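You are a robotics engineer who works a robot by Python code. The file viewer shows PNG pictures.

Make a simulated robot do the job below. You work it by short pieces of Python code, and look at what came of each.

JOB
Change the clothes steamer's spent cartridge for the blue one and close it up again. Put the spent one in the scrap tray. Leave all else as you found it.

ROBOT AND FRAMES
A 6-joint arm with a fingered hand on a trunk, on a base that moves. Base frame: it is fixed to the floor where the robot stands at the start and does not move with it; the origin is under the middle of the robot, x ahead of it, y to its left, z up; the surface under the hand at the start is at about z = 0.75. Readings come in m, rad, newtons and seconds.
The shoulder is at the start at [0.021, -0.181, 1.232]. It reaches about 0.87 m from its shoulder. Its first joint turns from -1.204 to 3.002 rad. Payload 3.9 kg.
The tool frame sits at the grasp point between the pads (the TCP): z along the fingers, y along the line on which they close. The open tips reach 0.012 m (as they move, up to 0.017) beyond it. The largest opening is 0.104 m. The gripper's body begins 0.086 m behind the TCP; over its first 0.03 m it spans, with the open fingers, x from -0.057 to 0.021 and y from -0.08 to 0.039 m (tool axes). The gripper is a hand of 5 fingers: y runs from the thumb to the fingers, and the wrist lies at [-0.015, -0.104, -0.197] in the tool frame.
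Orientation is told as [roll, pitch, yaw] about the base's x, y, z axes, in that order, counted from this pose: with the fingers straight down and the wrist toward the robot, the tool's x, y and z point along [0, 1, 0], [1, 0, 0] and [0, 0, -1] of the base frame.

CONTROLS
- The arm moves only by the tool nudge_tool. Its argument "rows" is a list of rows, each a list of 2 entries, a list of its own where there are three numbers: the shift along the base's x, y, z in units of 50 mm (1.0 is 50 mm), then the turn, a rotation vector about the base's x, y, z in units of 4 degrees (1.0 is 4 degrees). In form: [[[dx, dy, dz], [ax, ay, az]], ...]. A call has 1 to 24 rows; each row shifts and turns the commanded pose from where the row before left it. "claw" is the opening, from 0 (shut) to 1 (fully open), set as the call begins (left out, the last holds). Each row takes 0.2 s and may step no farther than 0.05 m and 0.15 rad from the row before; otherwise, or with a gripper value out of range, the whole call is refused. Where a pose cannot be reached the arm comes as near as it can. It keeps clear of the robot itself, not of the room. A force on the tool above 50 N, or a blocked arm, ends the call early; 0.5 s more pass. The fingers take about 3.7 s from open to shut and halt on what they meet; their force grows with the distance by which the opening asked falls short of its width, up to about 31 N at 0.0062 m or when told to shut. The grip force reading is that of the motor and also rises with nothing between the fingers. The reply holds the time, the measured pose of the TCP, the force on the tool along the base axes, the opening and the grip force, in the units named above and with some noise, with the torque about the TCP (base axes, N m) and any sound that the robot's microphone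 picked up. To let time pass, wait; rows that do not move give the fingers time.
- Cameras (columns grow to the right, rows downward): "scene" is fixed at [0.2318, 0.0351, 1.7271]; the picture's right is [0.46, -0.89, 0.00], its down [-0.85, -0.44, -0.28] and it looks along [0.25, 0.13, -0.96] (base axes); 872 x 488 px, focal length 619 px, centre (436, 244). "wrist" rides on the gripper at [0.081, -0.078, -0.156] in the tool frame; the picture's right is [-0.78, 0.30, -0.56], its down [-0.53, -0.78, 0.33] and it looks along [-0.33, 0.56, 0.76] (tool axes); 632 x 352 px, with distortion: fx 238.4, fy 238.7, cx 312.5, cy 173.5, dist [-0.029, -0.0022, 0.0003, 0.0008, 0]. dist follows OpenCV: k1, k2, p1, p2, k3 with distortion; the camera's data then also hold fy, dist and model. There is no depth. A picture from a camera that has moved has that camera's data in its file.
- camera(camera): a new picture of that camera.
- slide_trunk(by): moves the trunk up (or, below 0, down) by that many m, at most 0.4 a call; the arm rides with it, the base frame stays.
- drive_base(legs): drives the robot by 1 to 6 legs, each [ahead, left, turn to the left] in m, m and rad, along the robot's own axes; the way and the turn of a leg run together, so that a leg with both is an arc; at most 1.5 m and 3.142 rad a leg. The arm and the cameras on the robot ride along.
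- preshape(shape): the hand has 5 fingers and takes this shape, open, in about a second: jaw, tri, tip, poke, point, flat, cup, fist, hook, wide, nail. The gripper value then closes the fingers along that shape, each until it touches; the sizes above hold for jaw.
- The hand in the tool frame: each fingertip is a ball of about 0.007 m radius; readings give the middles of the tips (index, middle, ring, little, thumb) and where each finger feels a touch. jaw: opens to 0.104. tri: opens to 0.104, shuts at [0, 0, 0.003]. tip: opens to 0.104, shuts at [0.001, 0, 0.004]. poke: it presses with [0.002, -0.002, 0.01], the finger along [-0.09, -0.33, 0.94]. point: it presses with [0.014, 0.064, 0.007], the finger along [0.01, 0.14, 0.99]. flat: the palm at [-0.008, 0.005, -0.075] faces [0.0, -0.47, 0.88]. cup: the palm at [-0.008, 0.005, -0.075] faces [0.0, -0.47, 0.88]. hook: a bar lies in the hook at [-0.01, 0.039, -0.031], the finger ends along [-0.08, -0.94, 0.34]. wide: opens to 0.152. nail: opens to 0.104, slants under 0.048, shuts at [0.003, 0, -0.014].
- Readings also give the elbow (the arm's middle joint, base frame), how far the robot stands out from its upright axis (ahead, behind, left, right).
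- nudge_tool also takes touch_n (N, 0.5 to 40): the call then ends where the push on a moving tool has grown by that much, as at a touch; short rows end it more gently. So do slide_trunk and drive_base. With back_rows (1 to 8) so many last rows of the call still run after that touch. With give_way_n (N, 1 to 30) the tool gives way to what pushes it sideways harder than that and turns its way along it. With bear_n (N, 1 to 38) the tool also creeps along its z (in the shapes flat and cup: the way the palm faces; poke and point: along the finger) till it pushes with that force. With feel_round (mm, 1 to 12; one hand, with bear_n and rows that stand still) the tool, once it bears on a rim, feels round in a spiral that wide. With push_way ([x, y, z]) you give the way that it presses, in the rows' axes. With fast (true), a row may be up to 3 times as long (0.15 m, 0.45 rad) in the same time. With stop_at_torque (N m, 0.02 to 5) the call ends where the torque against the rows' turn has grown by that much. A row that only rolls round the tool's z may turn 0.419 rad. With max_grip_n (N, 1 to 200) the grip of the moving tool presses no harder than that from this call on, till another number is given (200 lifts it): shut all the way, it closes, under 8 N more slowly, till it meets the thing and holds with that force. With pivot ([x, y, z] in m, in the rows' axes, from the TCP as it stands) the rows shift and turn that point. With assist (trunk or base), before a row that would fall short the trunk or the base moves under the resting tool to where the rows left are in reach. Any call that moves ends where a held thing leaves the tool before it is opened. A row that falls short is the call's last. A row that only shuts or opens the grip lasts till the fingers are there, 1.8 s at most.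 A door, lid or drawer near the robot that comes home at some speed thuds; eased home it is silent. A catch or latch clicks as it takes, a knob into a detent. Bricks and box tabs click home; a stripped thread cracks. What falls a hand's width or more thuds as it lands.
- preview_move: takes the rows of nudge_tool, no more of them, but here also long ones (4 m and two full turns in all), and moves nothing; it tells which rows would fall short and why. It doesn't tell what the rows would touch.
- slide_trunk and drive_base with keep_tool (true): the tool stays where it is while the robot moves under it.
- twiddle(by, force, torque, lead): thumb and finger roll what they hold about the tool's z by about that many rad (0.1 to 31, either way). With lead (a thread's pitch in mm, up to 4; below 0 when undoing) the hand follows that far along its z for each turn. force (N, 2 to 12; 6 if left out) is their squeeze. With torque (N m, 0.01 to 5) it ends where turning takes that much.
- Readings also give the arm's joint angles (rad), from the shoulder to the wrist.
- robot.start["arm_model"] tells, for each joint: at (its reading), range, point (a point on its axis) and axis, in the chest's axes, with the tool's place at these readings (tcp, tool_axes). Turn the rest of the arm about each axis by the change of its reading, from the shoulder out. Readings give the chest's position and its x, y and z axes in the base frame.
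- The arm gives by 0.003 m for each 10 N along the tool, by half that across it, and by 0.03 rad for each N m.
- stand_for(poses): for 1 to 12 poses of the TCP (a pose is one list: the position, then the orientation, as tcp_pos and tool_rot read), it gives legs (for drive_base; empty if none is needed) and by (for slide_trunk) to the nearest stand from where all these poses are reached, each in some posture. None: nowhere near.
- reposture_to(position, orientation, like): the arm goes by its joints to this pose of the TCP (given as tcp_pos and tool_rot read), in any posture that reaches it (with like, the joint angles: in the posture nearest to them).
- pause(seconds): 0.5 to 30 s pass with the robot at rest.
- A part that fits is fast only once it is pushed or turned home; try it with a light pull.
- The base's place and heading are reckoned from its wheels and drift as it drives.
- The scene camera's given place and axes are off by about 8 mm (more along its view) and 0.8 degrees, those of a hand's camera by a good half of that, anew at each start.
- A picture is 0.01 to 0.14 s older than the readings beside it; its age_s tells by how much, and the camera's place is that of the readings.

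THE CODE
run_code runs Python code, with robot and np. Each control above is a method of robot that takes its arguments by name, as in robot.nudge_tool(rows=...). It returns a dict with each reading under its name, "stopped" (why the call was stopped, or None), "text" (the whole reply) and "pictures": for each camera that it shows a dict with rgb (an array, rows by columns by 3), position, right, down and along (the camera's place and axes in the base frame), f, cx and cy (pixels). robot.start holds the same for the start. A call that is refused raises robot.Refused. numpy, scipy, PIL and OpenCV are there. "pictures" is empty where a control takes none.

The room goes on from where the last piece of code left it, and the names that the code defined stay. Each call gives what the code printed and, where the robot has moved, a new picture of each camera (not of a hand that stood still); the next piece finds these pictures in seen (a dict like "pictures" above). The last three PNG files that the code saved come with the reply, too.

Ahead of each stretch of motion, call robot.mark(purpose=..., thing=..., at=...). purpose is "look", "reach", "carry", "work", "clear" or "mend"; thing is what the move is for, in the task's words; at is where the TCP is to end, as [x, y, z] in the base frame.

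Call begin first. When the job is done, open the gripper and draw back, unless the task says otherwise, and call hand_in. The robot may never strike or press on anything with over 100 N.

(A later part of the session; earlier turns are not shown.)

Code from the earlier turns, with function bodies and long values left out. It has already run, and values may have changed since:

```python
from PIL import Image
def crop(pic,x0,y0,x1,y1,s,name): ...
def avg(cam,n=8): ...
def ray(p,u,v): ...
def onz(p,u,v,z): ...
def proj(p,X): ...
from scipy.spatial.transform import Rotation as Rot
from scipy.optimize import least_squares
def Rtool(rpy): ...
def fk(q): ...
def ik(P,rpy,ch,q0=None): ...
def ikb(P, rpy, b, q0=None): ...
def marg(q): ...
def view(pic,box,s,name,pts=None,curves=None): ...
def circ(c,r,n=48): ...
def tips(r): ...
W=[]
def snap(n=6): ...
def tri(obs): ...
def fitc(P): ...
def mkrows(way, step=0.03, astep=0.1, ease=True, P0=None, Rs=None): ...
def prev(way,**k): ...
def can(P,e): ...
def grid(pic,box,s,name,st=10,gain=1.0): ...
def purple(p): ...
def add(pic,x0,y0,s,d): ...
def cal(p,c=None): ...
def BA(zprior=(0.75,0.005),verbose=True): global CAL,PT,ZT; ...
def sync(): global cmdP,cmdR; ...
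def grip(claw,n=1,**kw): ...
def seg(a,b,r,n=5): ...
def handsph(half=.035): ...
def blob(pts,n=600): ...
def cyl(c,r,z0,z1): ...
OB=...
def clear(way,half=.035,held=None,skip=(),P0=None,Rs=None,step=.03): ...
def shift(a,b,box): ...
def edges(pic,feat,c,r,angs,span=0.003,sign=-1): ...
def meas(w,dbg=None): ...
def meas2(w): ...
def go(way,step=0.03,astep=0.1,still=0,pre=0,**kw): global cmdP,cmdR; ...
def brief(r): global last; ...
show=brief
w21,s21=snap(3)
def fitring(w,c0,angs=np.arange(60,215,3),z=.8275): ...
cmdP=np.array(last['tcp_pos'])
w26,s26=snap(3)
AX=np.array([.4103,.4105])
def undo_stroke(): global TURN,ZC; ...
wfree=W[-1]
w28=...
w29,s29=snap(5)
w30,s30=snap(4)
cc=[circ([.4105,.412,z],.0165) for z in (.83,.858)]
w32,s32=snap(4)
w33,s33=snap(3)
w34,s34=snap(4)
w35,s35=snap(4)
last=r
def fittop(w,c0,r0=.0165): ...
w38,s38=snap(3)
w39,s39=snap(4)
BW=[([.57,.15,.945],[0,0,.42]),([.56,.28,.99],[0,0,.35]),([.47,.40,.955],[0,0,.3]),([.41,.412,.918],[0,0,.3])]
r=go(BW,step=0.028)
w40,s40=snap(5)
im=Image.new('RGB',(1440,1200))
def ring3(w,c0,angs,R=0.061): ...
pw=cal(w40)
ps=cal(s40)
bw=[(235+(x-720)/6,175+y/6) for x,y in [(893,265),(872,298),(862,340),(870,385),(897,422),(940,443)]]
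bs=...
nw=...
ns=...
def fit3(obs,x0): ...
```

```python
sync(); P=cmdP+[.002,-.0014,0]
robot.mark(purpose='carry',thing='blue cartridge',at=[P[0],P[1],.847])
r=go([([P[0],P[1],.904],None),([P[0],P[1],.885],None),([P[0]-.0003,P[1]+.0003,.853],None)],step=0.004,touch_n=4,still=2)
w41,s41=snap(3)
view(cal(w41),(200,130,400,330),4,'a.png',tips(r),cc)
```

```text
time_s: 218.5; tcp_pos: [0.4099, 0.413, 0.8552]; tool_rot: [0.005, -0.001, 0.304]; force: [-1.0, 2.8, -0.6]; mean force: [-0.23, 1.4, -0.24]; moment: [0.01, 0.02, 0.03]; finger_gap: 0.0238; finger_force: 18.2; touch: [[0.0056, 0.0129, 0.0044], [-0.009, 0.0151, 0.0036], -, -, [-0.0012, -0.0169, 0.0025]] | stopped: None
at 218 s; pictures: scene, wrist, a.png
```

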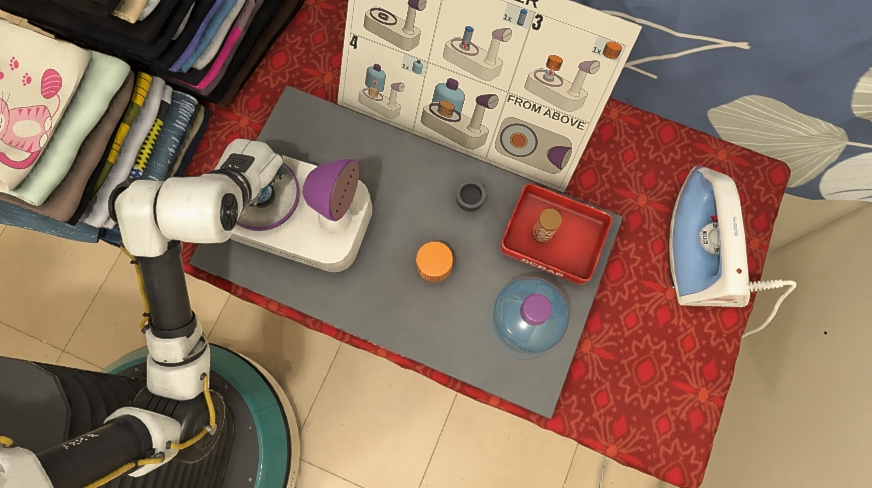

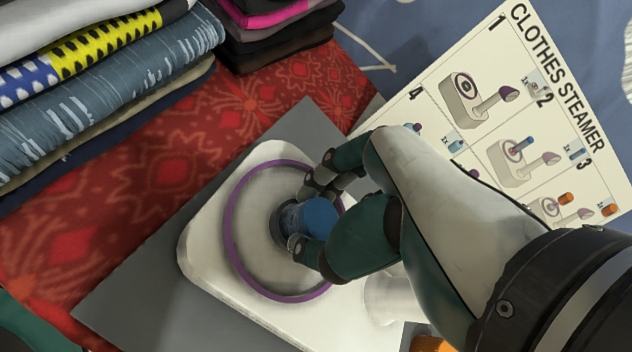

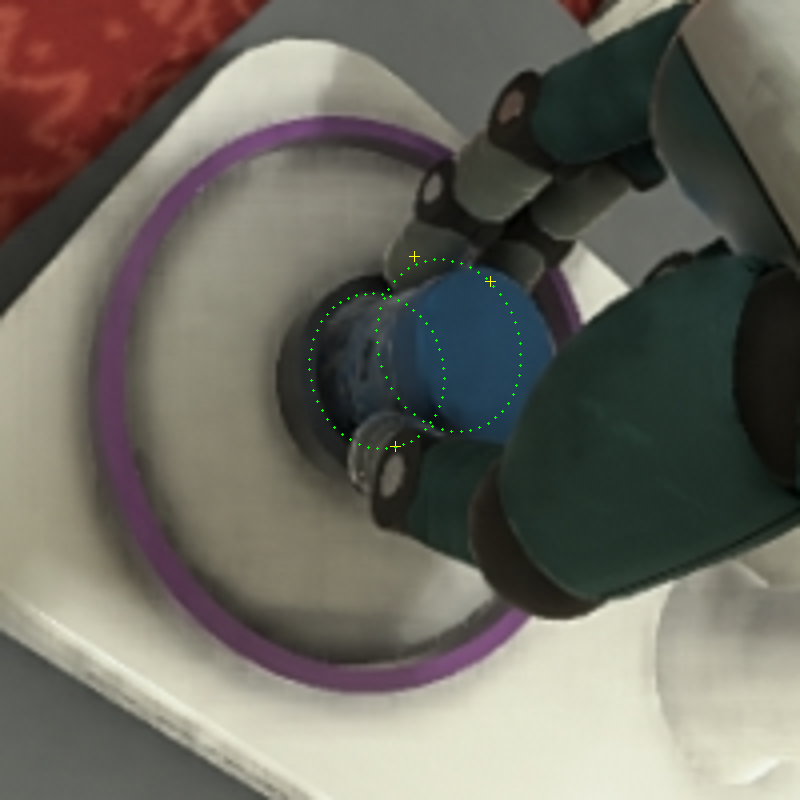

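```python
robot.mark(purpose='work',thing='blue cartridge',at=[cmdP[0],cmdP[1],.847])
r=go([(cmdP+[-.0001,.0006,-.005],None),(cmdP+[-.0001,.0006,-.019],None)],step=0.0012,touch_n=12)
w42,s42=snap(3)
c=ring3(w42,AX,np.arange(45,215,3)); print(c,np.array(r['tcp_pos'])-c)
im=Image.new('RGB',(1440,600))
for i,w in enumerate((w32,w42)):
    g=np.clip(255*(w['rgb']/255.)**.7,0,255).astype(np.uint8)
    im.paste(Image.fromarray(g).crop((225,175,345,275)).resize((720,600),Image.LANCZOS),(i%2*720,0))
im.save('a.png')
```

```text
time_s: 221.8; tcp_pos: [0.4116, 0.4145, 0.8468]; tool_rot: [0.005, -0.001, 0.302]; force: [-2.8, 3.1, 4.0]; moment: [0.01, 0.03, -0.01]; finger_gap: 0.0253; finger_force: 17.9; touch: [[0.006, 0.0115, 0.0037], [-0.0077, 0.0149, 0.0024], -, -, [-0.001, -0.0178, 0.0036]] | stopped: stopped in row 14: the force on the tool changed by as much as was asked; the commanded pose now lies on the row's line, as far along as the tool got
[0.412  0.4097 0.8268] [-0.0004  0.0048  0.02  ]
at 222 s; pictures: scene, wrist, a.png
```

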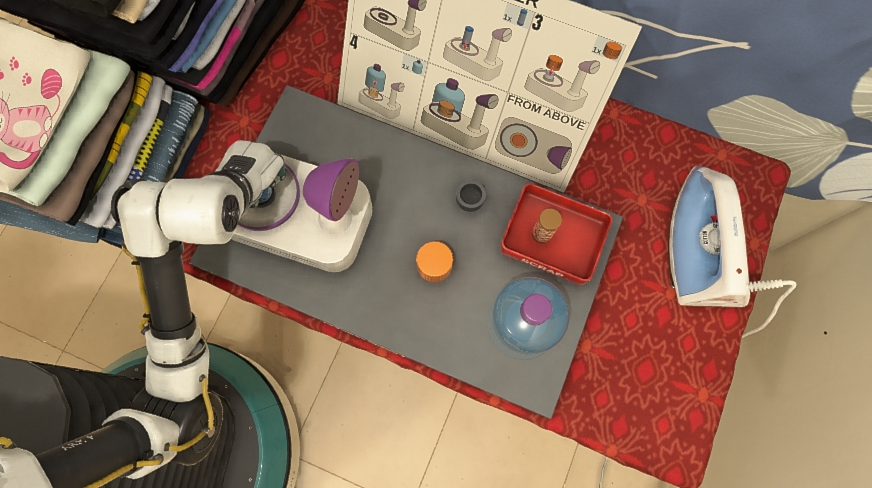

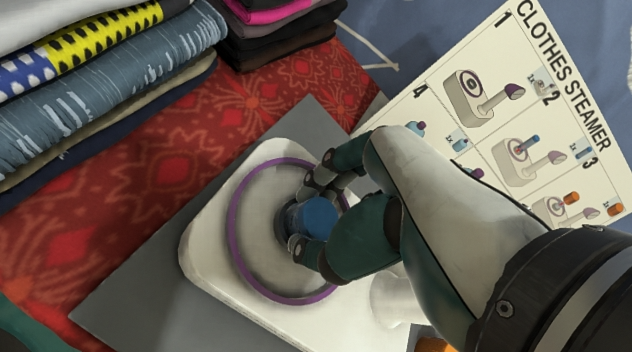

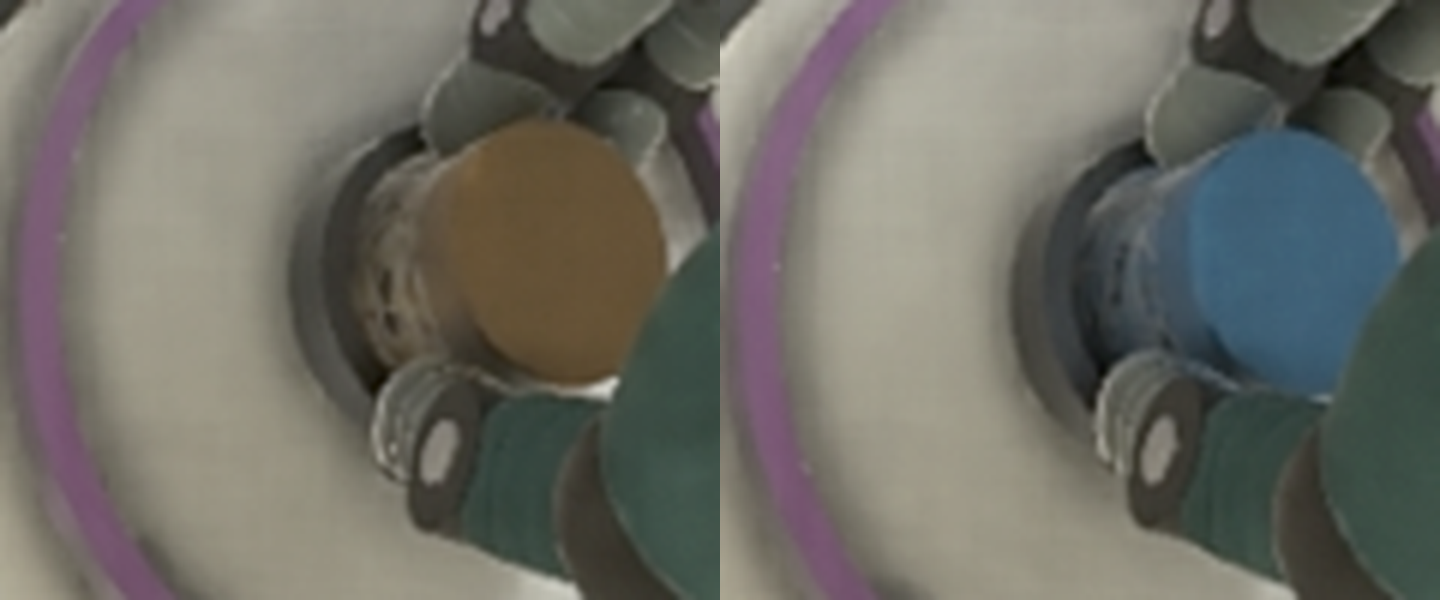

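```python
robot.mark(purpose='work',thing='blue cartridge',at=[cmdP[0],cmdP[1],.849])
r=go([(cmdP+[-.0008,.0005,.0035],None)],step=0.0015,still=3)
w43,s43=snap(3)
c=ring3(w43,AX,np.arange(45,215,3)); print(c,np.array(r['tcp_pos'])-c)
for w in (w32,w42,w43): print(meas2(w)[0])
```

```text
time_s: 223.3; tcp_pos: [0.4099, 0.4123, 0.8493]; tool_rot: [0.005, -0.001, 0.302]; force: [-0.3, 1.3, -1.4]; mean force: [-0.36, 1.49, -0.86]; moment: [0.04, 0.0, -0.01]; finger_gap: 0.025; finger_force: 18.3; touch: [[0.0062, 0.012, 0.0037], [-0.0084, 0.0156, 0.003], -, -, [-0.0013, -0.0162, 0.0032]] | stopped: None
[0.4118 0.408  0.8276] [-0.0019  0.0043  0.0217]
[0.4219 0.4033 0.8244]
[0.4211 0.4024 0.8277]
[0.4216 0.4027 0.826 ]
at 223 s; pictures: scene, wrist
```

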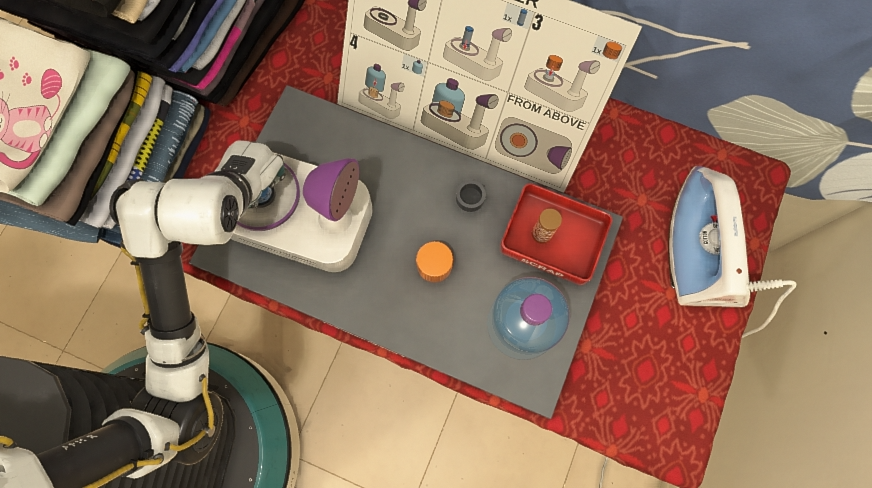

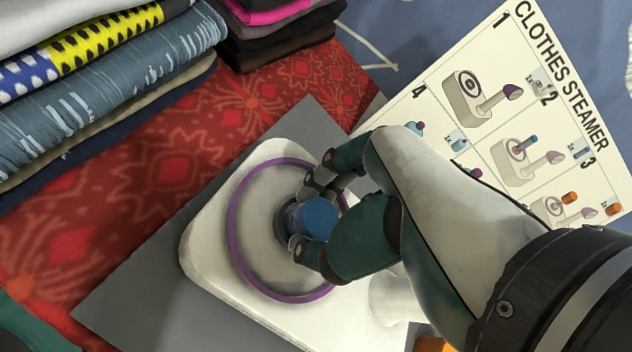

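```python
robot.mark(purpose='work',thing='blue cartridge',at=[cmdP[0],cmdP[1],.847])
r=go([(cmdP+[0,.0002,-.014],None)],step=0.0014,touch_n=16)
w44,s44=snap(2); c=ring3(w44,AX,np.arange(45,215,3)); print(c,np.array(r['tcp_pos'])-c)
robot.mark(purpose='clear',thing='blue cartridge',at=[.41,.411,.885])
r=grip(0.55)
r=go([([.4095,.4115,.885],None)],step=0.02,claw=0.7)
w45,s45=snap(4)
def topfit(w,c0,ch):
    p=cal(w); a=w['rgb'].astype(float); s=a.sum(2)+1; f=(a[...,0]-a[...,2])/s*ch
    c=np.array(c0)
    for span in (.003,.002):
        E=edges(p,f,[c[0],c[1],.858],.0168,np.radians(np.arange(-135,45,4)),span); o=fitc([onz(p,*e,.858) for e in E]); c=o[0]
    return o
for w,ch in ((w30,1),(w45,-1)):
    c=fitring(w,AX,np.arange(10,215,3))[0]; o=topfit(w,[.4105,.4115],ch); print(c,o,o[0]-c[:2])
im=Image.new('RGB',(1440,600))
for i,w in enumerate((w30,w45)):
    g=np.clip(255*(w['rgb']/255.)**.7,0,255).astype(np.uint8)
    im.paste(Image.fromarray(g).crop((212,175,332,275)).resize((720,600),Image.LANCZOS),(i%2*720,0))
im.save('a.png')
```

```text
time_s: 226.1; tcp_pos: [0.4107, 0.4133, 0.8467]; tool_rot: [0.004, -0.01, 0.304]; force: [-1.3, 0.4, 3.2]; moment: [-0.02, 0.07, 0.05]; finger_gap: 0.0255; finger_force: 18.1; touch: [[0.0057, 0.0115, 0.0041], [-0.0081, 0.0149, 0.0025], -, -, [-0.0007, -0.0169, 0.0034]] | stopped: stopped in row 11: the force on the tool changed by as much as was asked; the commanded pose now lies on the row's line, as far along as the tool got
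[0.4124 0.408  0.8273] [-0.0017  0.0053  0.0194]
time_s: 228.0; tcp_pos: [0.4108, 0.4131, 0.8463]; tool_rot: [0.004, -0.009, 0.304]; force: [0.3, 0.0, -0.6]; mean force: [-0.17, 0.29, 0.29]; moment: [0.0, -0.02, 0.04]; finger_gap: 0.0568; finger_force: 0.0 | stopped: None
time_s: 229.0; tcp_pos: [0.4098, 0.4109, 0.883]; tool_rot: [0.0, 0.0, 0.301]; force: [0.4, 0.6, 0.6]; moment: [-0.02, -0.02, -0.02]; finger_gap: 0.0718; finger_force: 0.1 | stopped: None
[0.4116 0.4096 0.061 ] (array([0.4101, 0.411 ]), np.float64(0.016485731723519442), np.float64(0.00020908982843651218)) [-0.0015  0.0014]
[0.4115 0.4109 0.061 ] (array([0.4105, 0.4108]), np.float64(0.01640215873340509), np.float64(0.00011632726235181796)) [-0.001 -0.   ]
at 229 s; pictures: scene, wrist, a.png
```

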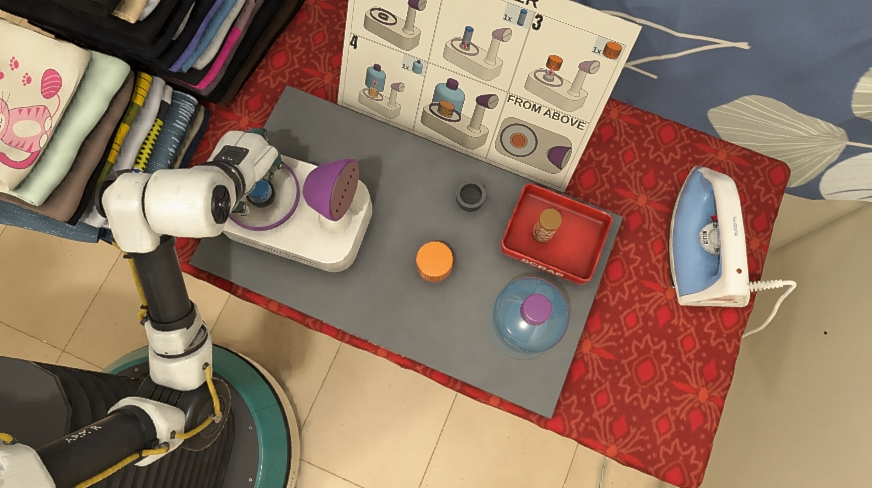

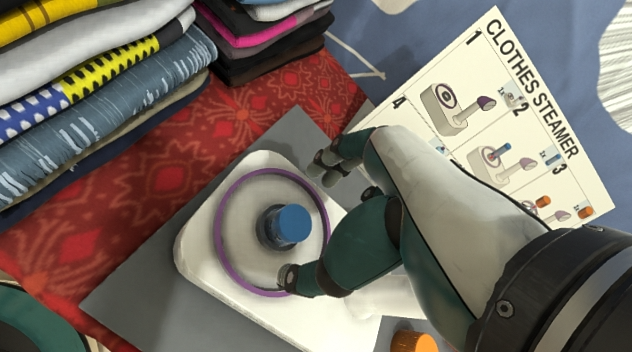

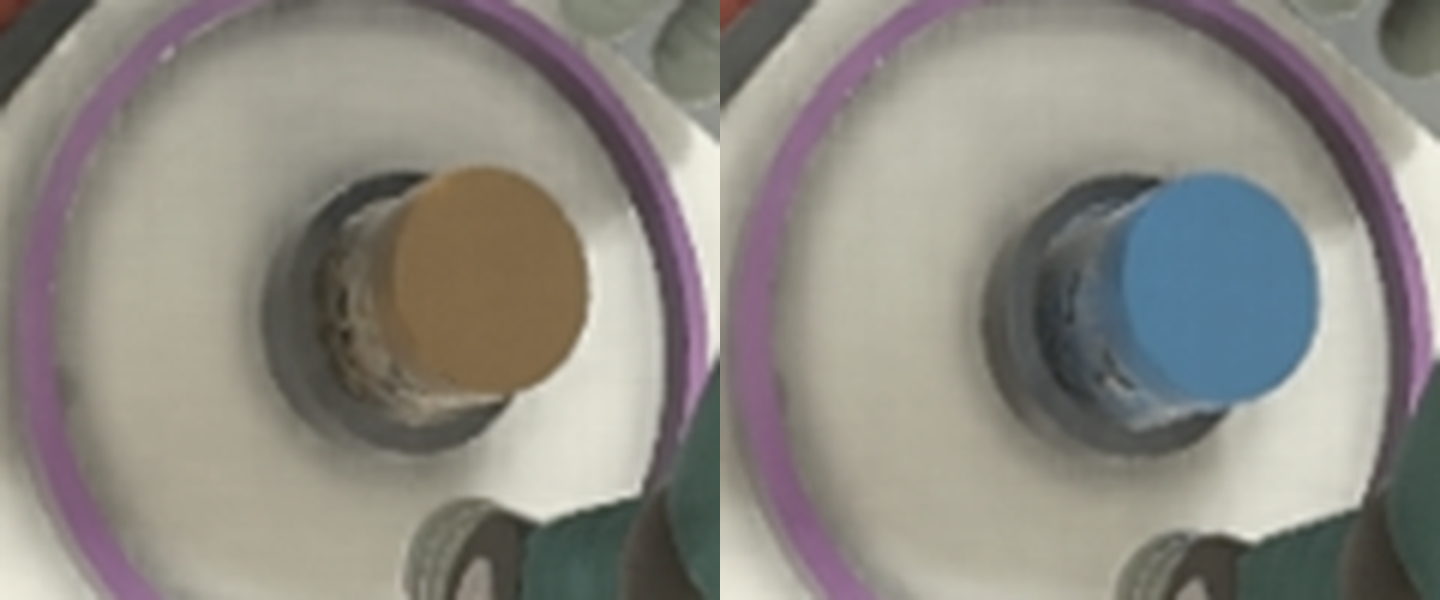

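```python
robot.mark(purpose='reach',thing='orange cartridge cap',at=[.4455,.127,.79])
r=robot.slide_trunk(by=0.11); show(r); sync()
OB.pop('blue')
WAY=[([.48,.385,1.0],[0,0,.3]),([.55,.28,1.005],[0,0,.28]),([.525,.15,.965],[0,0,.25]),([.455,.128,.875],[0,0,.25]),([.4455,.127,.825],[0,0,.25])]
clear(WAY,half=.044); prev(WAY)
r=go(WAY,step=0.03)
w46,s46=snap(5)
view(cal(w46),(200,130,400,330),5,'a.png',tips(r),[circ([.4455,.127,.80],.0272)])
im=Image.new('RGB',(1440,600))
for i,w in enumerate((s29,s46)):
    im.paste(Image.fromarray(w['rgb']).crop((228,165,288,215)).resize((720,600),Image.LANCZOS),(i%2*720,0))
im.save('b.png')
def cen(p,ch):
    a=p['rgb'].astype(float); f=(a[...,0]-a[...,2])*ch; p=cal(p); c=[.411,.414]
    for span in (.004,.003):
        E=edges(p,f,[c[0],c[1],.858],.0168,np.radians(np.arange(0,360,6)),span); o=fitc([onz(p,*e,.858) for e in E]); c=o[0]
    return o
print(cen(s29,1),cen(s46,-1),shift(s29,s46,(205,140,385,200)),shift(s29,s46,(205,205,330,270)))
```

```text
time_s: 230.9; tcp_pos: [0.4102, 0.4099, 0.9924]; tool_rot: [0.002, 0.002, 0.301]; force: [-0.5, 0.4, 0.4]; moment: [0.01, 0.0, 0.02]; finger_gap: 0.0718; finger_force: 0.1 | stopped: None
18 rows {'head': (0.032, 8), 'stem': (0.061, 5), 'base': (0.08, 18), 'tank': (0.058, 18), 'card': (0.153, 8), 'cap': (0.019, 18), 'spent': (0.107, 18)}
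every row is in reach
fingertips at the last pose, as now bent (base frame): [[0.484, 0.148, 0.822], [0.489, 0.131, 0.822], [0.444, 0.103, 0.882], [0.446, 0.091, 0.888], [0.401, 0.117, 0.824]]
time_s: 235.3; tcp_pos: [0.443, 0.1286, 0.8268]; tool_rot: [-0.005, 0.012, 0.252]; force: [-0.2, 0.2, 0.2]; moment: [0.0, -0.01, 0.01]; finger_gap: 0.0718; finger_force: 0.0 | stopped: None
(array([0.4102, 0.4129]), np.float64(0.01644165267949966), np.float64(0.00036241674072972133)) (array([0.4105, 0.4109]), np.float64(0.01719810088232528), np.float64(0.0004038530216116051)) [0.1431 0.0123] [ 0.0904 -0.0375]
at 235 s; pictures: scene, wrist, a.png, b.png
```

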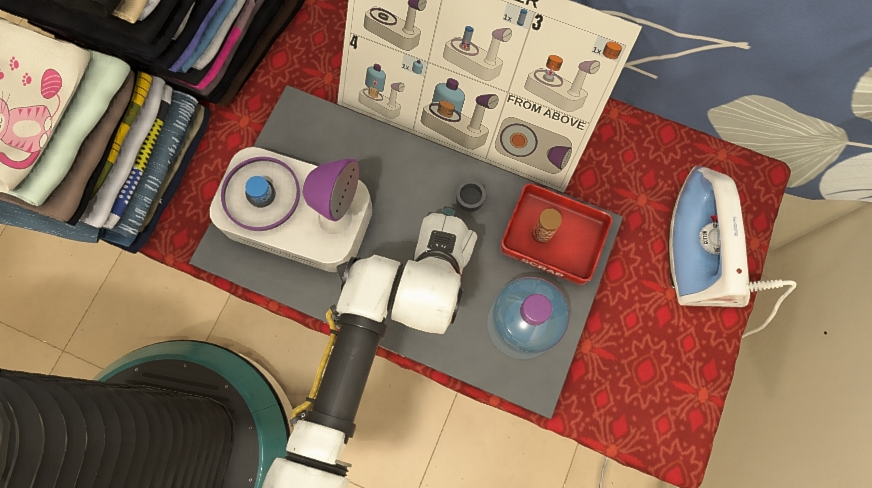

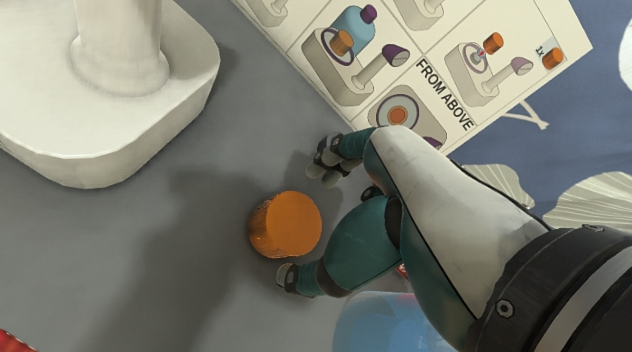

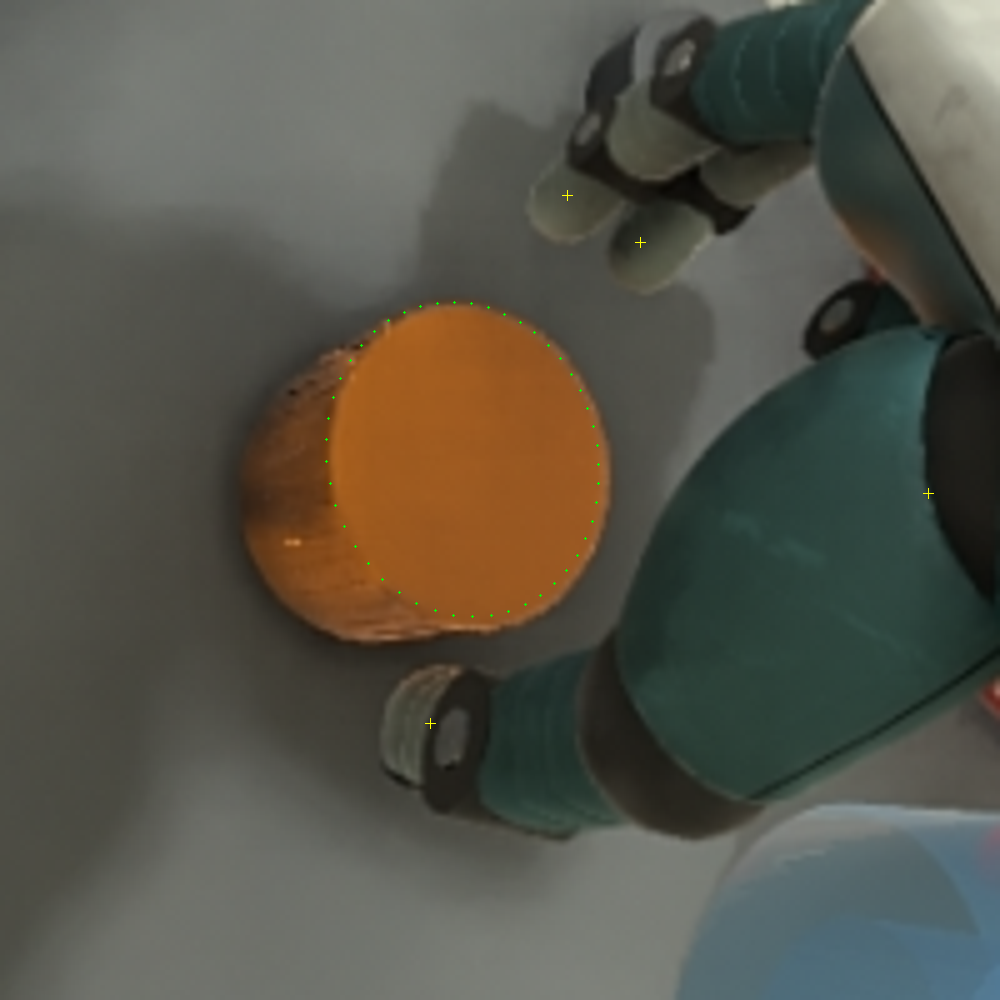

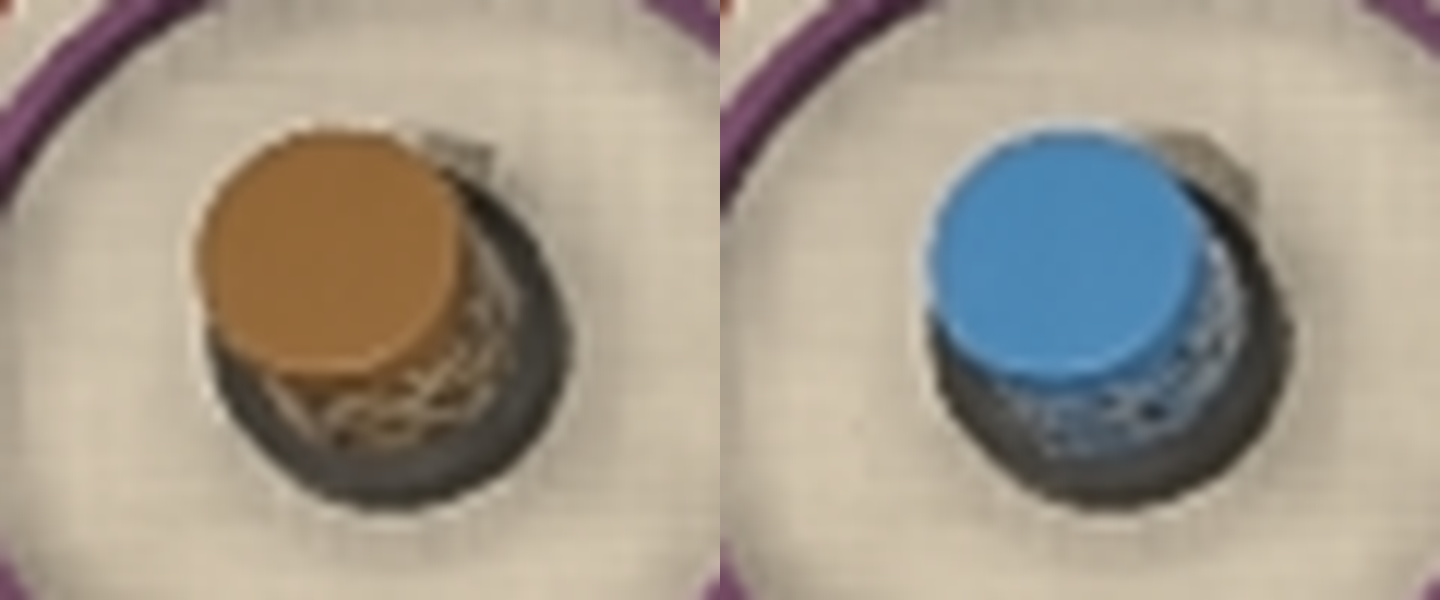

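```python
sync(); cmdR=Rot.from_euler('xyz',[-.003,.010,.251])
robot.mark(purpose='reach',thing='orange cartridge cap',at=[.445,.126,.79])
r=go([([.4452,.126,.7905],[0,0,.25])],step=0.015)
r=grip(0,n=3,max_grip_n=18); print(r['fingertips'])
w47,s47=snap(3)
CG=np.array(r['tcp_pos']); CGR=np.array(r['tool_rot'])
WAY=[([.448,.127,.835],[0,0,.25]),([.53,.15,.97],[0,0,.25]),([.55,.28,1.0],[0,0,.35]),([.475,.395,.97],[0,0,.6]),([.41,.411,.902],[0,0,1.0])]
clear(WAY,half=.032,held=(.033,.036),skip=('cap',)); prev(WAY)
robot.mark(purpose='carry',thing='orange cartridge cap',at=[.41,.411,.86])
r=go(WAY,step=0.03)
w48,s48=snap(4)
for n,w in dict(wfree=wfree,w28=w28,w48=w48).items():
    c=ring3(w,AX,np.arange(90,240,3)); print(n,c,np.array(w['r']['tcp_pos'])-c)
im=Image.new('RGB',(1440,1200))
for i,w in enumerate((wfree,w28,w47,w48)):
    im.paste(Image.fromarray(w['rgb']).crop((230,170,350,270)).resize((720,600),Image.LANCZOS),(i%2*720,i//2*600))
im.save('a.png')
```

```text
time_s: 236.5; tcp_pos: [0.4466, 0.1266, 0.7915]; tool_rot: [-0.002, 0.002, 0.254]; force: [-0.5, 1.0, 0.3]; moment: [-0.02, 0.0, 0.01]; finger_gap: 0.0718; finger_force: 0.1 | stopped: None
time_s: 238.8; tcp_pos: [0.4465, 0.1268, 0.7918]; tool_rot: [0.0, 0.002, 0.254]; force: [-0.1, 0.1, 0.5]; mean force: [0.02, 0.18, -0.02]; moment: [0.0, 0.03, 0.04]; finger_gap: 0.0439; finger_force: 18.2; touch: [[0.0077, 0.0258, 0.0039], [-0.0082, 0.024, 0.0041], -, -, [-0.0013, -0.0267, 0.0029]] | stopped: None
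[[0.0088, 0.0295, 0.0041], [-0.0094, 0.0273, 0.0034], [-0.0252, -0.0061, -0.0627], [-0.0358, -0.0067, -0.0687], [0.0003, -0.0319, 0.003]]
21 rows {'head': (0.035, 21), 'stem': (0.049, 20), 'base': (0.033, 21), 'tank': (0.052, 1), 'card': (0.159, 12), 'spent': (0.1, 1)}
every row is in reach
fingertips at the last pose, as now bent (base frame): [[0.42, 0.441, 0.897], [0.434, 0.429, 0.897], [0.429, 0.391, 0.964], [0.438, 0.385, 0.969], [0.394, 0.384, 0.898]]
time_s: 243.5; tcp_pos: [0.4121, 0.4122, 0.903]; tool_rot: [0.003, -0.002, 0.997]; force: [-0.7, 0.4, 0.1]; moment: [0.04, 0.03, -0.03]; finger_gap: 0.0441; finger_force: 18.0; touch: [[0.0066, 0.0262, 0.0038], [-0.0078, 0.0236, 0.0042], -, -, [-0.001, -0.0266, 0.0035]] | stopped: None
wfree [0.4133 0.4107 0.8273] [-0.0043  0.0016  0.0365]
w28 [0.4105 0.4089 0.8262] [-0.0007  0.0037  0.0934]
w48 [0.4117 0.41   0.8268] [0.0004 0.0022 0.0762]
at 243 s; pictures: scene, wrist, a.png
```

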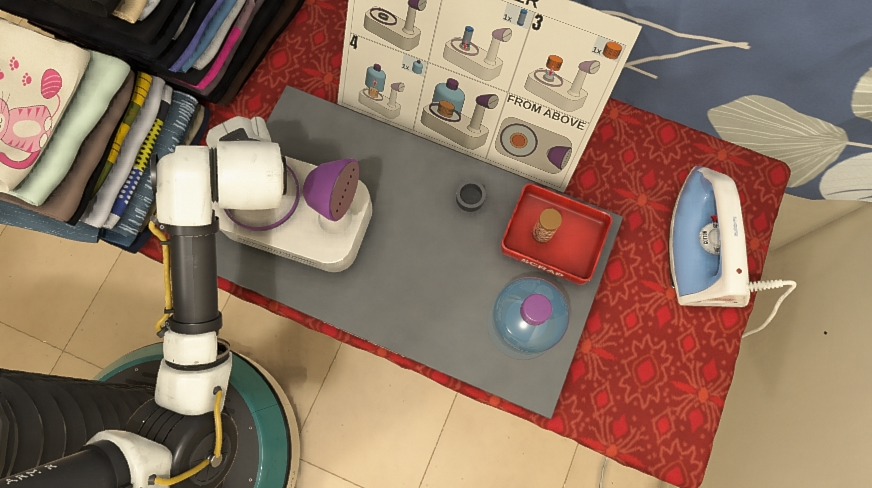

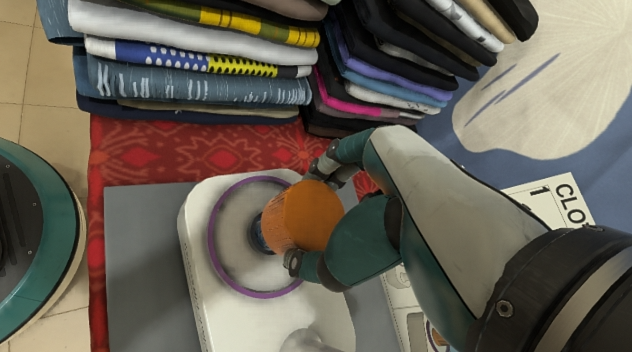

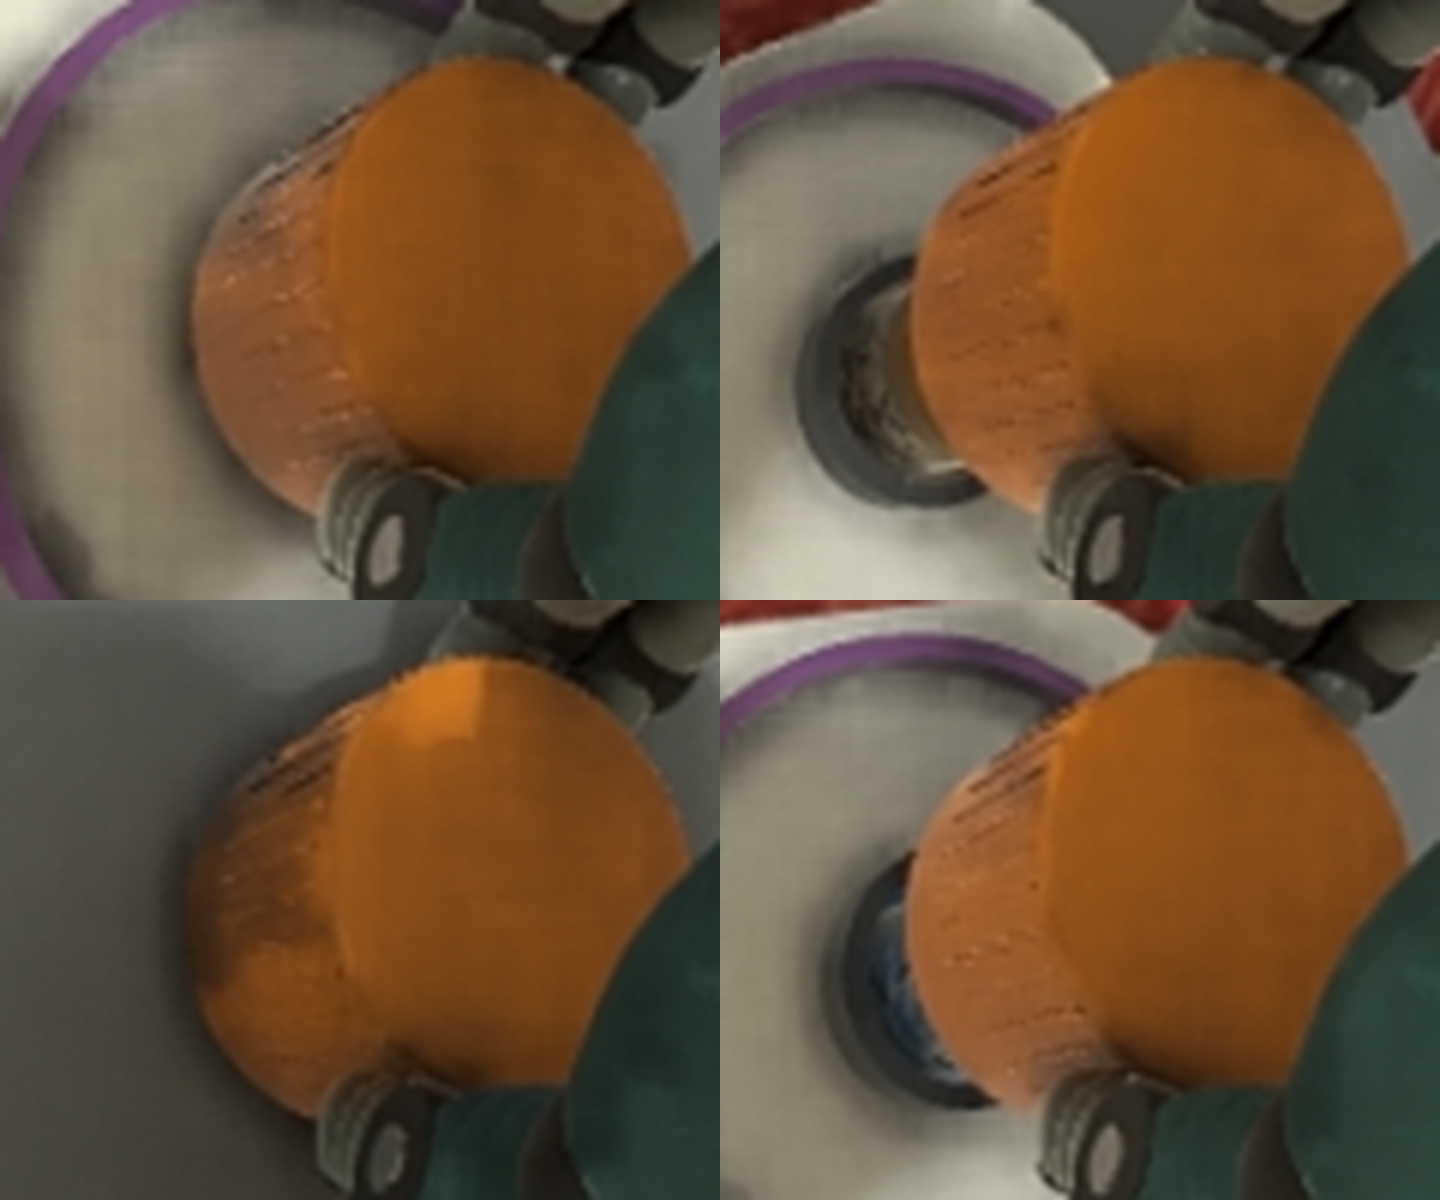

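```python
def ringT(w,angs=None):
    yaw=w['r']['tool_rot'][2]; angs=np.degrees(yaw)+np.arange(25,190,3) if angs is None else angs
    c=ring3(w,AX,angs); p=cal(w); R=np.array([p['right'],p['down'],p['along']]).T
    cc_=R.T@(c-p['position'])
    pr=cal(w48); Rr=np.array([pr['right'],pr['down'],pr['along']]).T; Rt=Rtool(w48['r']['tool_rot'])
    return Rt.T@(pr['position']+Rr@cc_-np.array(w48['r']['tcp_pos']))
i0=[i for i,w in enumerate(W) if w is w26][0]
for w in W[i0:i0+8]+[w48]: print(w['r']['time_s'],w['r']['tcp_pos'],w['r']['tool_rot'],ringT(w))
```

```text
105.1 [0.4086, 0.4125, 0.8587] [-0.004, 0.0, -0.901] [-0.0012  0.0007  0.0301]
110.8 [0.4106, 0.4112, 0.8594] [-0.003, 0.004, 0.997] [-0.0023 -0.0014  0.0328]
122.0 [0.4093, 0.4128, 0.8611] [0.001, -0.001, 0.998] [-0.0028 -0.0012  0.0332]
133.0 [0.4091, 0.411, 0.8585] [-0.004, 0.0, 1.001] [-0.002  -0.0009  0.0333]
144.0 [0.4096, 0.411, 0.8617] [-0.007, 0.0, 1.003] [-0.002  -0.0002  0.0345]
154.8 [0.4099, 0.4115, 0.8616] [-0.002, 0.003, 1.0] [-0.0022 -0.0009  0.0346]
166.0 [0.409, 0.4123, 0.8638] [-0.001, 0.003, 0.998] [-0.0029 -0.0012  0.0367]
168.5 [0.4098, 0.4126, 0.9196] [-0.002, 0.0, 0.746] [-0.0016 -0.0003  0.0938]
243.5 [0.4121, 0.4122, 0.903] [0.003, -0.002, 0.997] [-0.0011 -0.0022  0.0761]
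at 243 s; pictures: none, as the robot has not moved
```

```python
sync(); P=cmdP+[-.0015,-.0007,0]
robot.mark(purpose='carry',thing='orange cartridge cap',at=[P[0],P[1],.86])
r=go([([P[0],P[1],.893],None),([P[0],P[1],.87],None)],step=0.005,touch_n=4)
if not r['stopped']: r=go([([P[0],P[1],.852],None)],step=0.0015,touch_n=4)
w49,s49=snap(4); print(ringT(w49),*meas2(w49))
view(cal(w49),(200,130,400,330),4,'a.png',tips(r))
```

```text
time_s: 245.4; tcp_pos: [0.4101, 0.4088, 0.8688]; tool_rot: [0.006, 0.001, 0.997]; force: [0.9, 1.3, -0.8]; moment: [-0.03, 0.0, -0.02]; finger_gap: 0.0436; finger_force: 17.9; touch: [[0.0073, 0.0259, 0.0042], [-0.0089, 0.0245, 0.0047], -, -, [-0.0013, -0.0268, 0.0033]] | stopped: None
time_s: 247.9; tcp_pos: [0.4107, 0.4117, 0.8598]; tool_rot: [0.006, -0.003, 0.998]; force: [2.0, 2.2, 0.1]; moment: [0.06, 0.0, 0.0]; finger_gap: 0.043; finger_force: 17.6; touch: [[0.0072, 0.0266, 0.0039], [-0.0083, 0.0251, 0.0053], -, -, [-0.0019, -0.0272, 0.0027]] | stopped: stopped in row 10: the force on the tool changed by as much as was asked; the commanded pose now lies on the row's line, as far along as the tool got
[-0.0012 -0.0009  0.0329] [0.4211 0.4027 0.825 ] 0.11 [np.float64(39.28), np.float64(0.33), np.float64(40.18), np.float64(0.69)]
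at 248 s; pictures: scene, wrist, a.png
```

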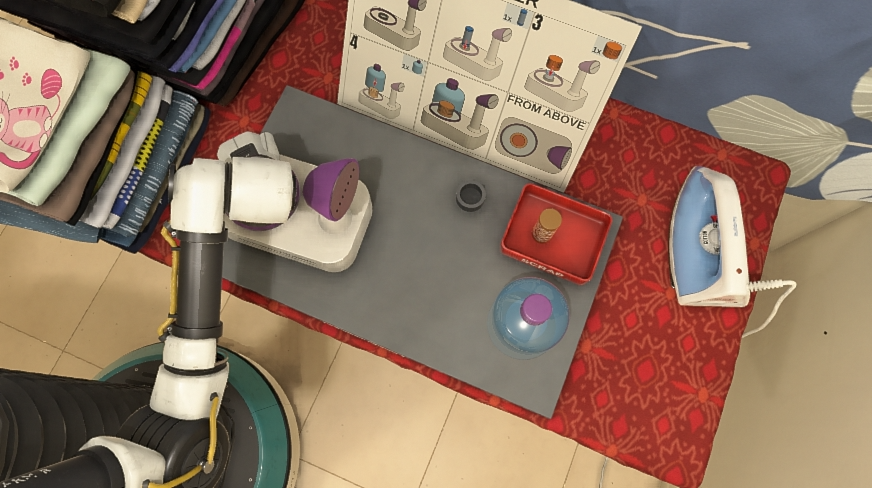

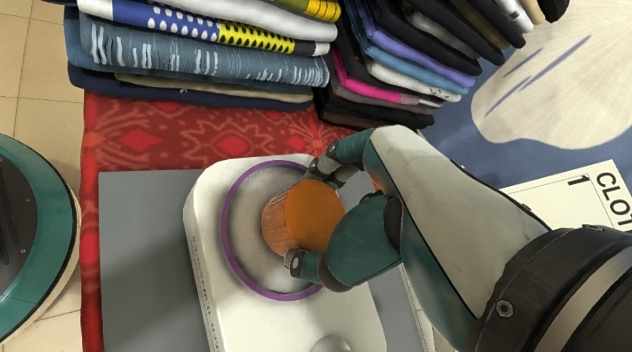

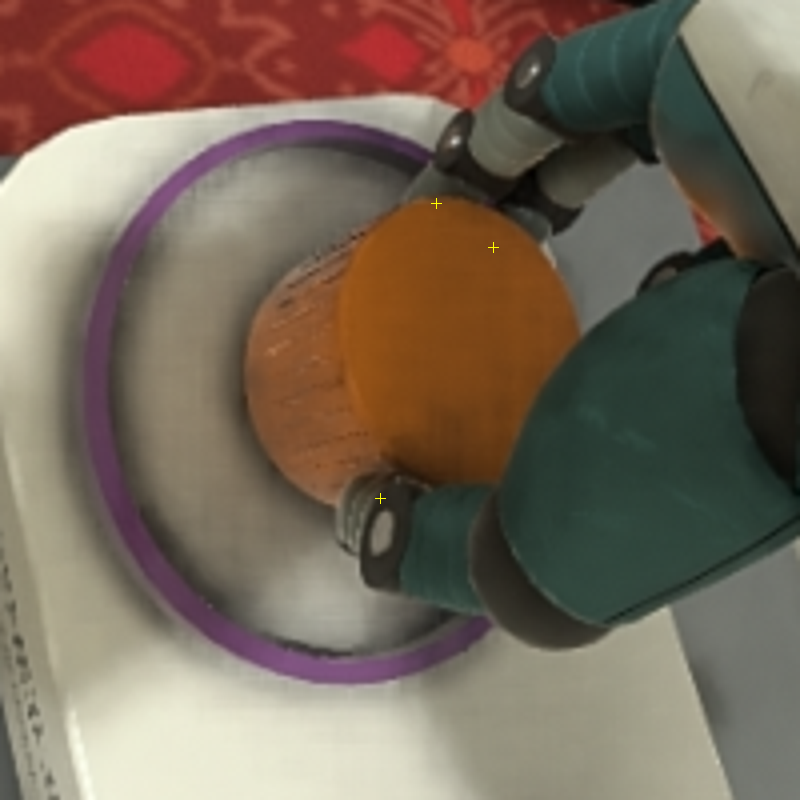

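```python
A1=cmdP[:2]+[.0004,.0004]; A2=A1+[0,.0008]; ZC=cmdP[2]
cmdR=Rot.from_euler('xyz',[.004,-.001,.998])
robot.mark(purpose='work',thing='orange cartridge cap',at=[*A2,ZC-.001])
r=go([([*A1,ZC-.0016],[0,0,.97]),([*A2,ZC-.0026],[0,0,-.9])],step=0.001,astep=0.1,stop_at_torque=0.3,still=2)
w50,s50=snap(4); print(ringT(w50),*meas2(w50),shift(s46,s50,(325,160,385,280))); print(*meas2(w26))
```

```text
time_s: 252.9; tcp_pos: [0.41, 0.4099, 0.8576]; tool_rot: [-0.004, 0.0, -0.895]; force: [-0.1, -1.9, 3.9]; mean force: [0.32, -1.72, 4.32]; moment: [0.0, 0.04, -0.01]; finger_gap: 0.0442; finger_force: 17.9; touch: [[0.0065, 0.0267, 0.0037], [-0.0079, 0.0235, 0.0051], -, -, [-0.0009, -0.0266, 0.0032]] | stopped: None
[-0.0006 -0.0014  0.03  ] [0.4203 0.403  0.8289] 0.49 [np.float64(34.86), np.float64(1.03), np.float64(37.36), np.float64(0.87)] [0.718  0.6853]
[0.422  0.403  0.8288] 0.78 [np.float64(34.63), np.float64(0.2), np.float64(34.93), np.float64(0.7)]
at 253 s; pictures: scene, wrist
```

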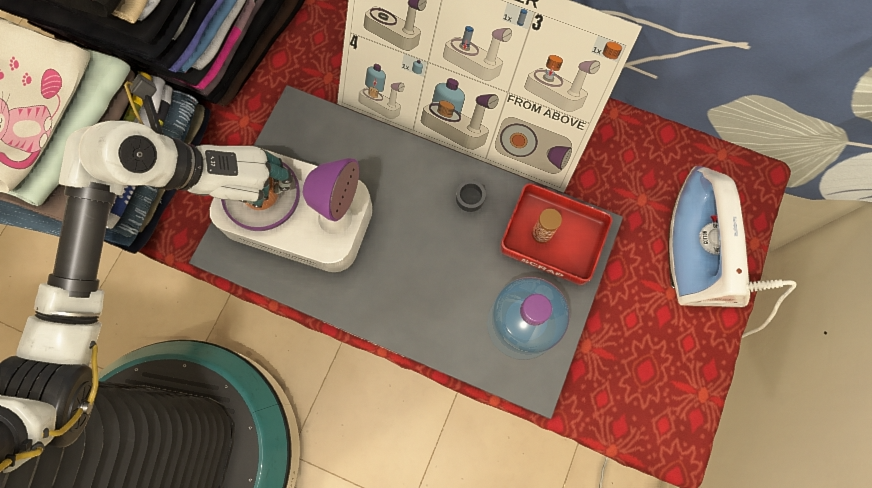

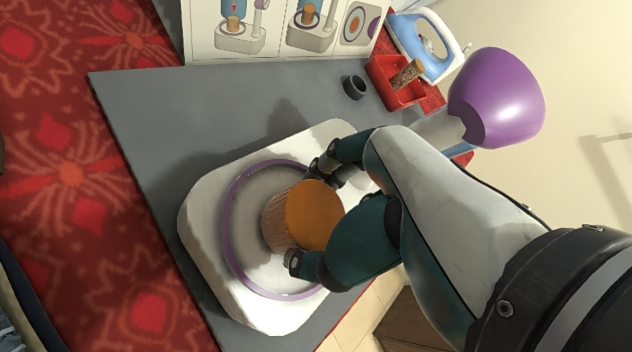

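```python
A2=A1+[0,.0005]; TURN=1.9; ZC-=.001
def do_stroke(tq=0.3,astep=0.125,end=-.9,g=18):
    global ZC,TURN
    ZC-=.0006
    r=go([([*A1,ZC],[0,0,1.0])],astep=0.14,pre=2,claw=0.57)
    assert not r['stopped']
    grip(0,n=1,max_grip_n=g)
    w,s=snap(3); print('turn',TURN,ringT(w),*meas2(w),shift(s21,s,(325,160,385,280)))
    r=go([([*A2,ZC-.0016],[0,0,end])],astep=astep,stop_at_torque=tq,still=2); TURN+=1.0-r['tool_rot'][2]
    return r
robot.mark(purpose='work',thing='orange cartridge cap',at=[*A2,ZC-.003])
for i in range(2):
    r=do_stroke()
    if r['stopped']: break
```

```text
time_s: 258.3; tcp_pos: [0.4109, 0.4091, 0.859]; tool_rot: [0.0, 0.0, 1.004]; force: [0.3, -1.0, -0.1]; moment: [-0.01, -0.02, 0.0]; finger_gap: 0.0598; finger_force: 0.1 | stopped: None
time_s: 259.6; tcp_pos: [0.4112, 0.409, 0.8587]; tool_rot: [-0.001, -0.002, 1.001]; force: [1.4, 0.9, 1.0]; mean force: [0.47, 0.52, 0.21]; moment: [-0.03, 0.01, 0.04]; finger_gap: 0.045; finger_force: 18.6; touch: [[0.0086, 0.0259, 0.0042], [-0.0062, 0.0269, 0.0042], -, -, [0.0011, -0.0251, 0.0032]] | stopped: None
turn 1.9 [-0.0003  0.0003  0.0303] [0.4222 0.4038 0.8273] 0.11 [np.float64(35.9), np.float64(0.86), np.float64(37.06), np.float64(0.95)] [-0.0812 -0.0181]
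time_s: 263.7; tcp_pos: [0.4093, 0.4106, 0.8572]; tool_rot: [-0.005, 0.001, -0.896]; force: [-1.8, -0.9, 0.4]; mean force: [-2.08, -0.75, 1.29]; moment: [0.01, 0.0, 0.01]; finger_gap: 0.0431; finger_force: 18.1; touch: [[0.0077, 0.0252, 0.004], [-0.0066, 0.0262, 0.0046], -, -, [0.0017, -0.0264, 0.0039]] | stopped: None
time_s: 268.2; tcp_pos: [0.4096, 0.4105, 0.8577]; tool_rot: [-0.006, 0.001, 1.003]; force: [-0.4, 0.1, -0.1]; moment: [0.0, -0.03, 0.02]; finger_gap: 0.0602; finger_force: 0.1 | stopped: None
time_s: 269.7; tcp_pos: [0.409, 0.4095, 0.8566]; tool_rot: [-0.005, 0.001, 0.999]; force: [1.4, 0.4, 0.8]; mean force: [0.42, 0.57, 0.07]; moment: [-0.01, 0.02, 0.01]; finger_gap: 0.0453; finger_force: 17.6; touch: [[0.0081, 0.0271, 0.0042], [-0.0082, 0.0263, 0.0041], -, -, [0.0004, -0.0259, 0.0029]] | stopped: None
turn 3.796 [-0.0014 -0.      0.0294] [0.4219 0.4027 0.8292] 0.1 [np.float64(33.33), np.float64(0.81), np.float64(35.33), np.float64(1.81)] [-0.0708 -0.0486]
time_s: 273.7; tcp_pos: [0.411, 0.411, 0.8547]; tool_rot: [-0.001, 0.002, -0.893]; force: [1.5, 3.6, -0.3]; mean force: [0.71, 2.69, 0.5]; moment: [-0.01, -0.05, 0.01]; finger_gap: 0.0441; finger_force: 17.1; touch: [[0.0076, 0.0259, 0.0043], [-0.0091, 0.0246, 0.0043], -, -, [-0.0001, -0.0262, 0.0028]] | stopped: None
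at 274 s; pictures: scene, wrist
```

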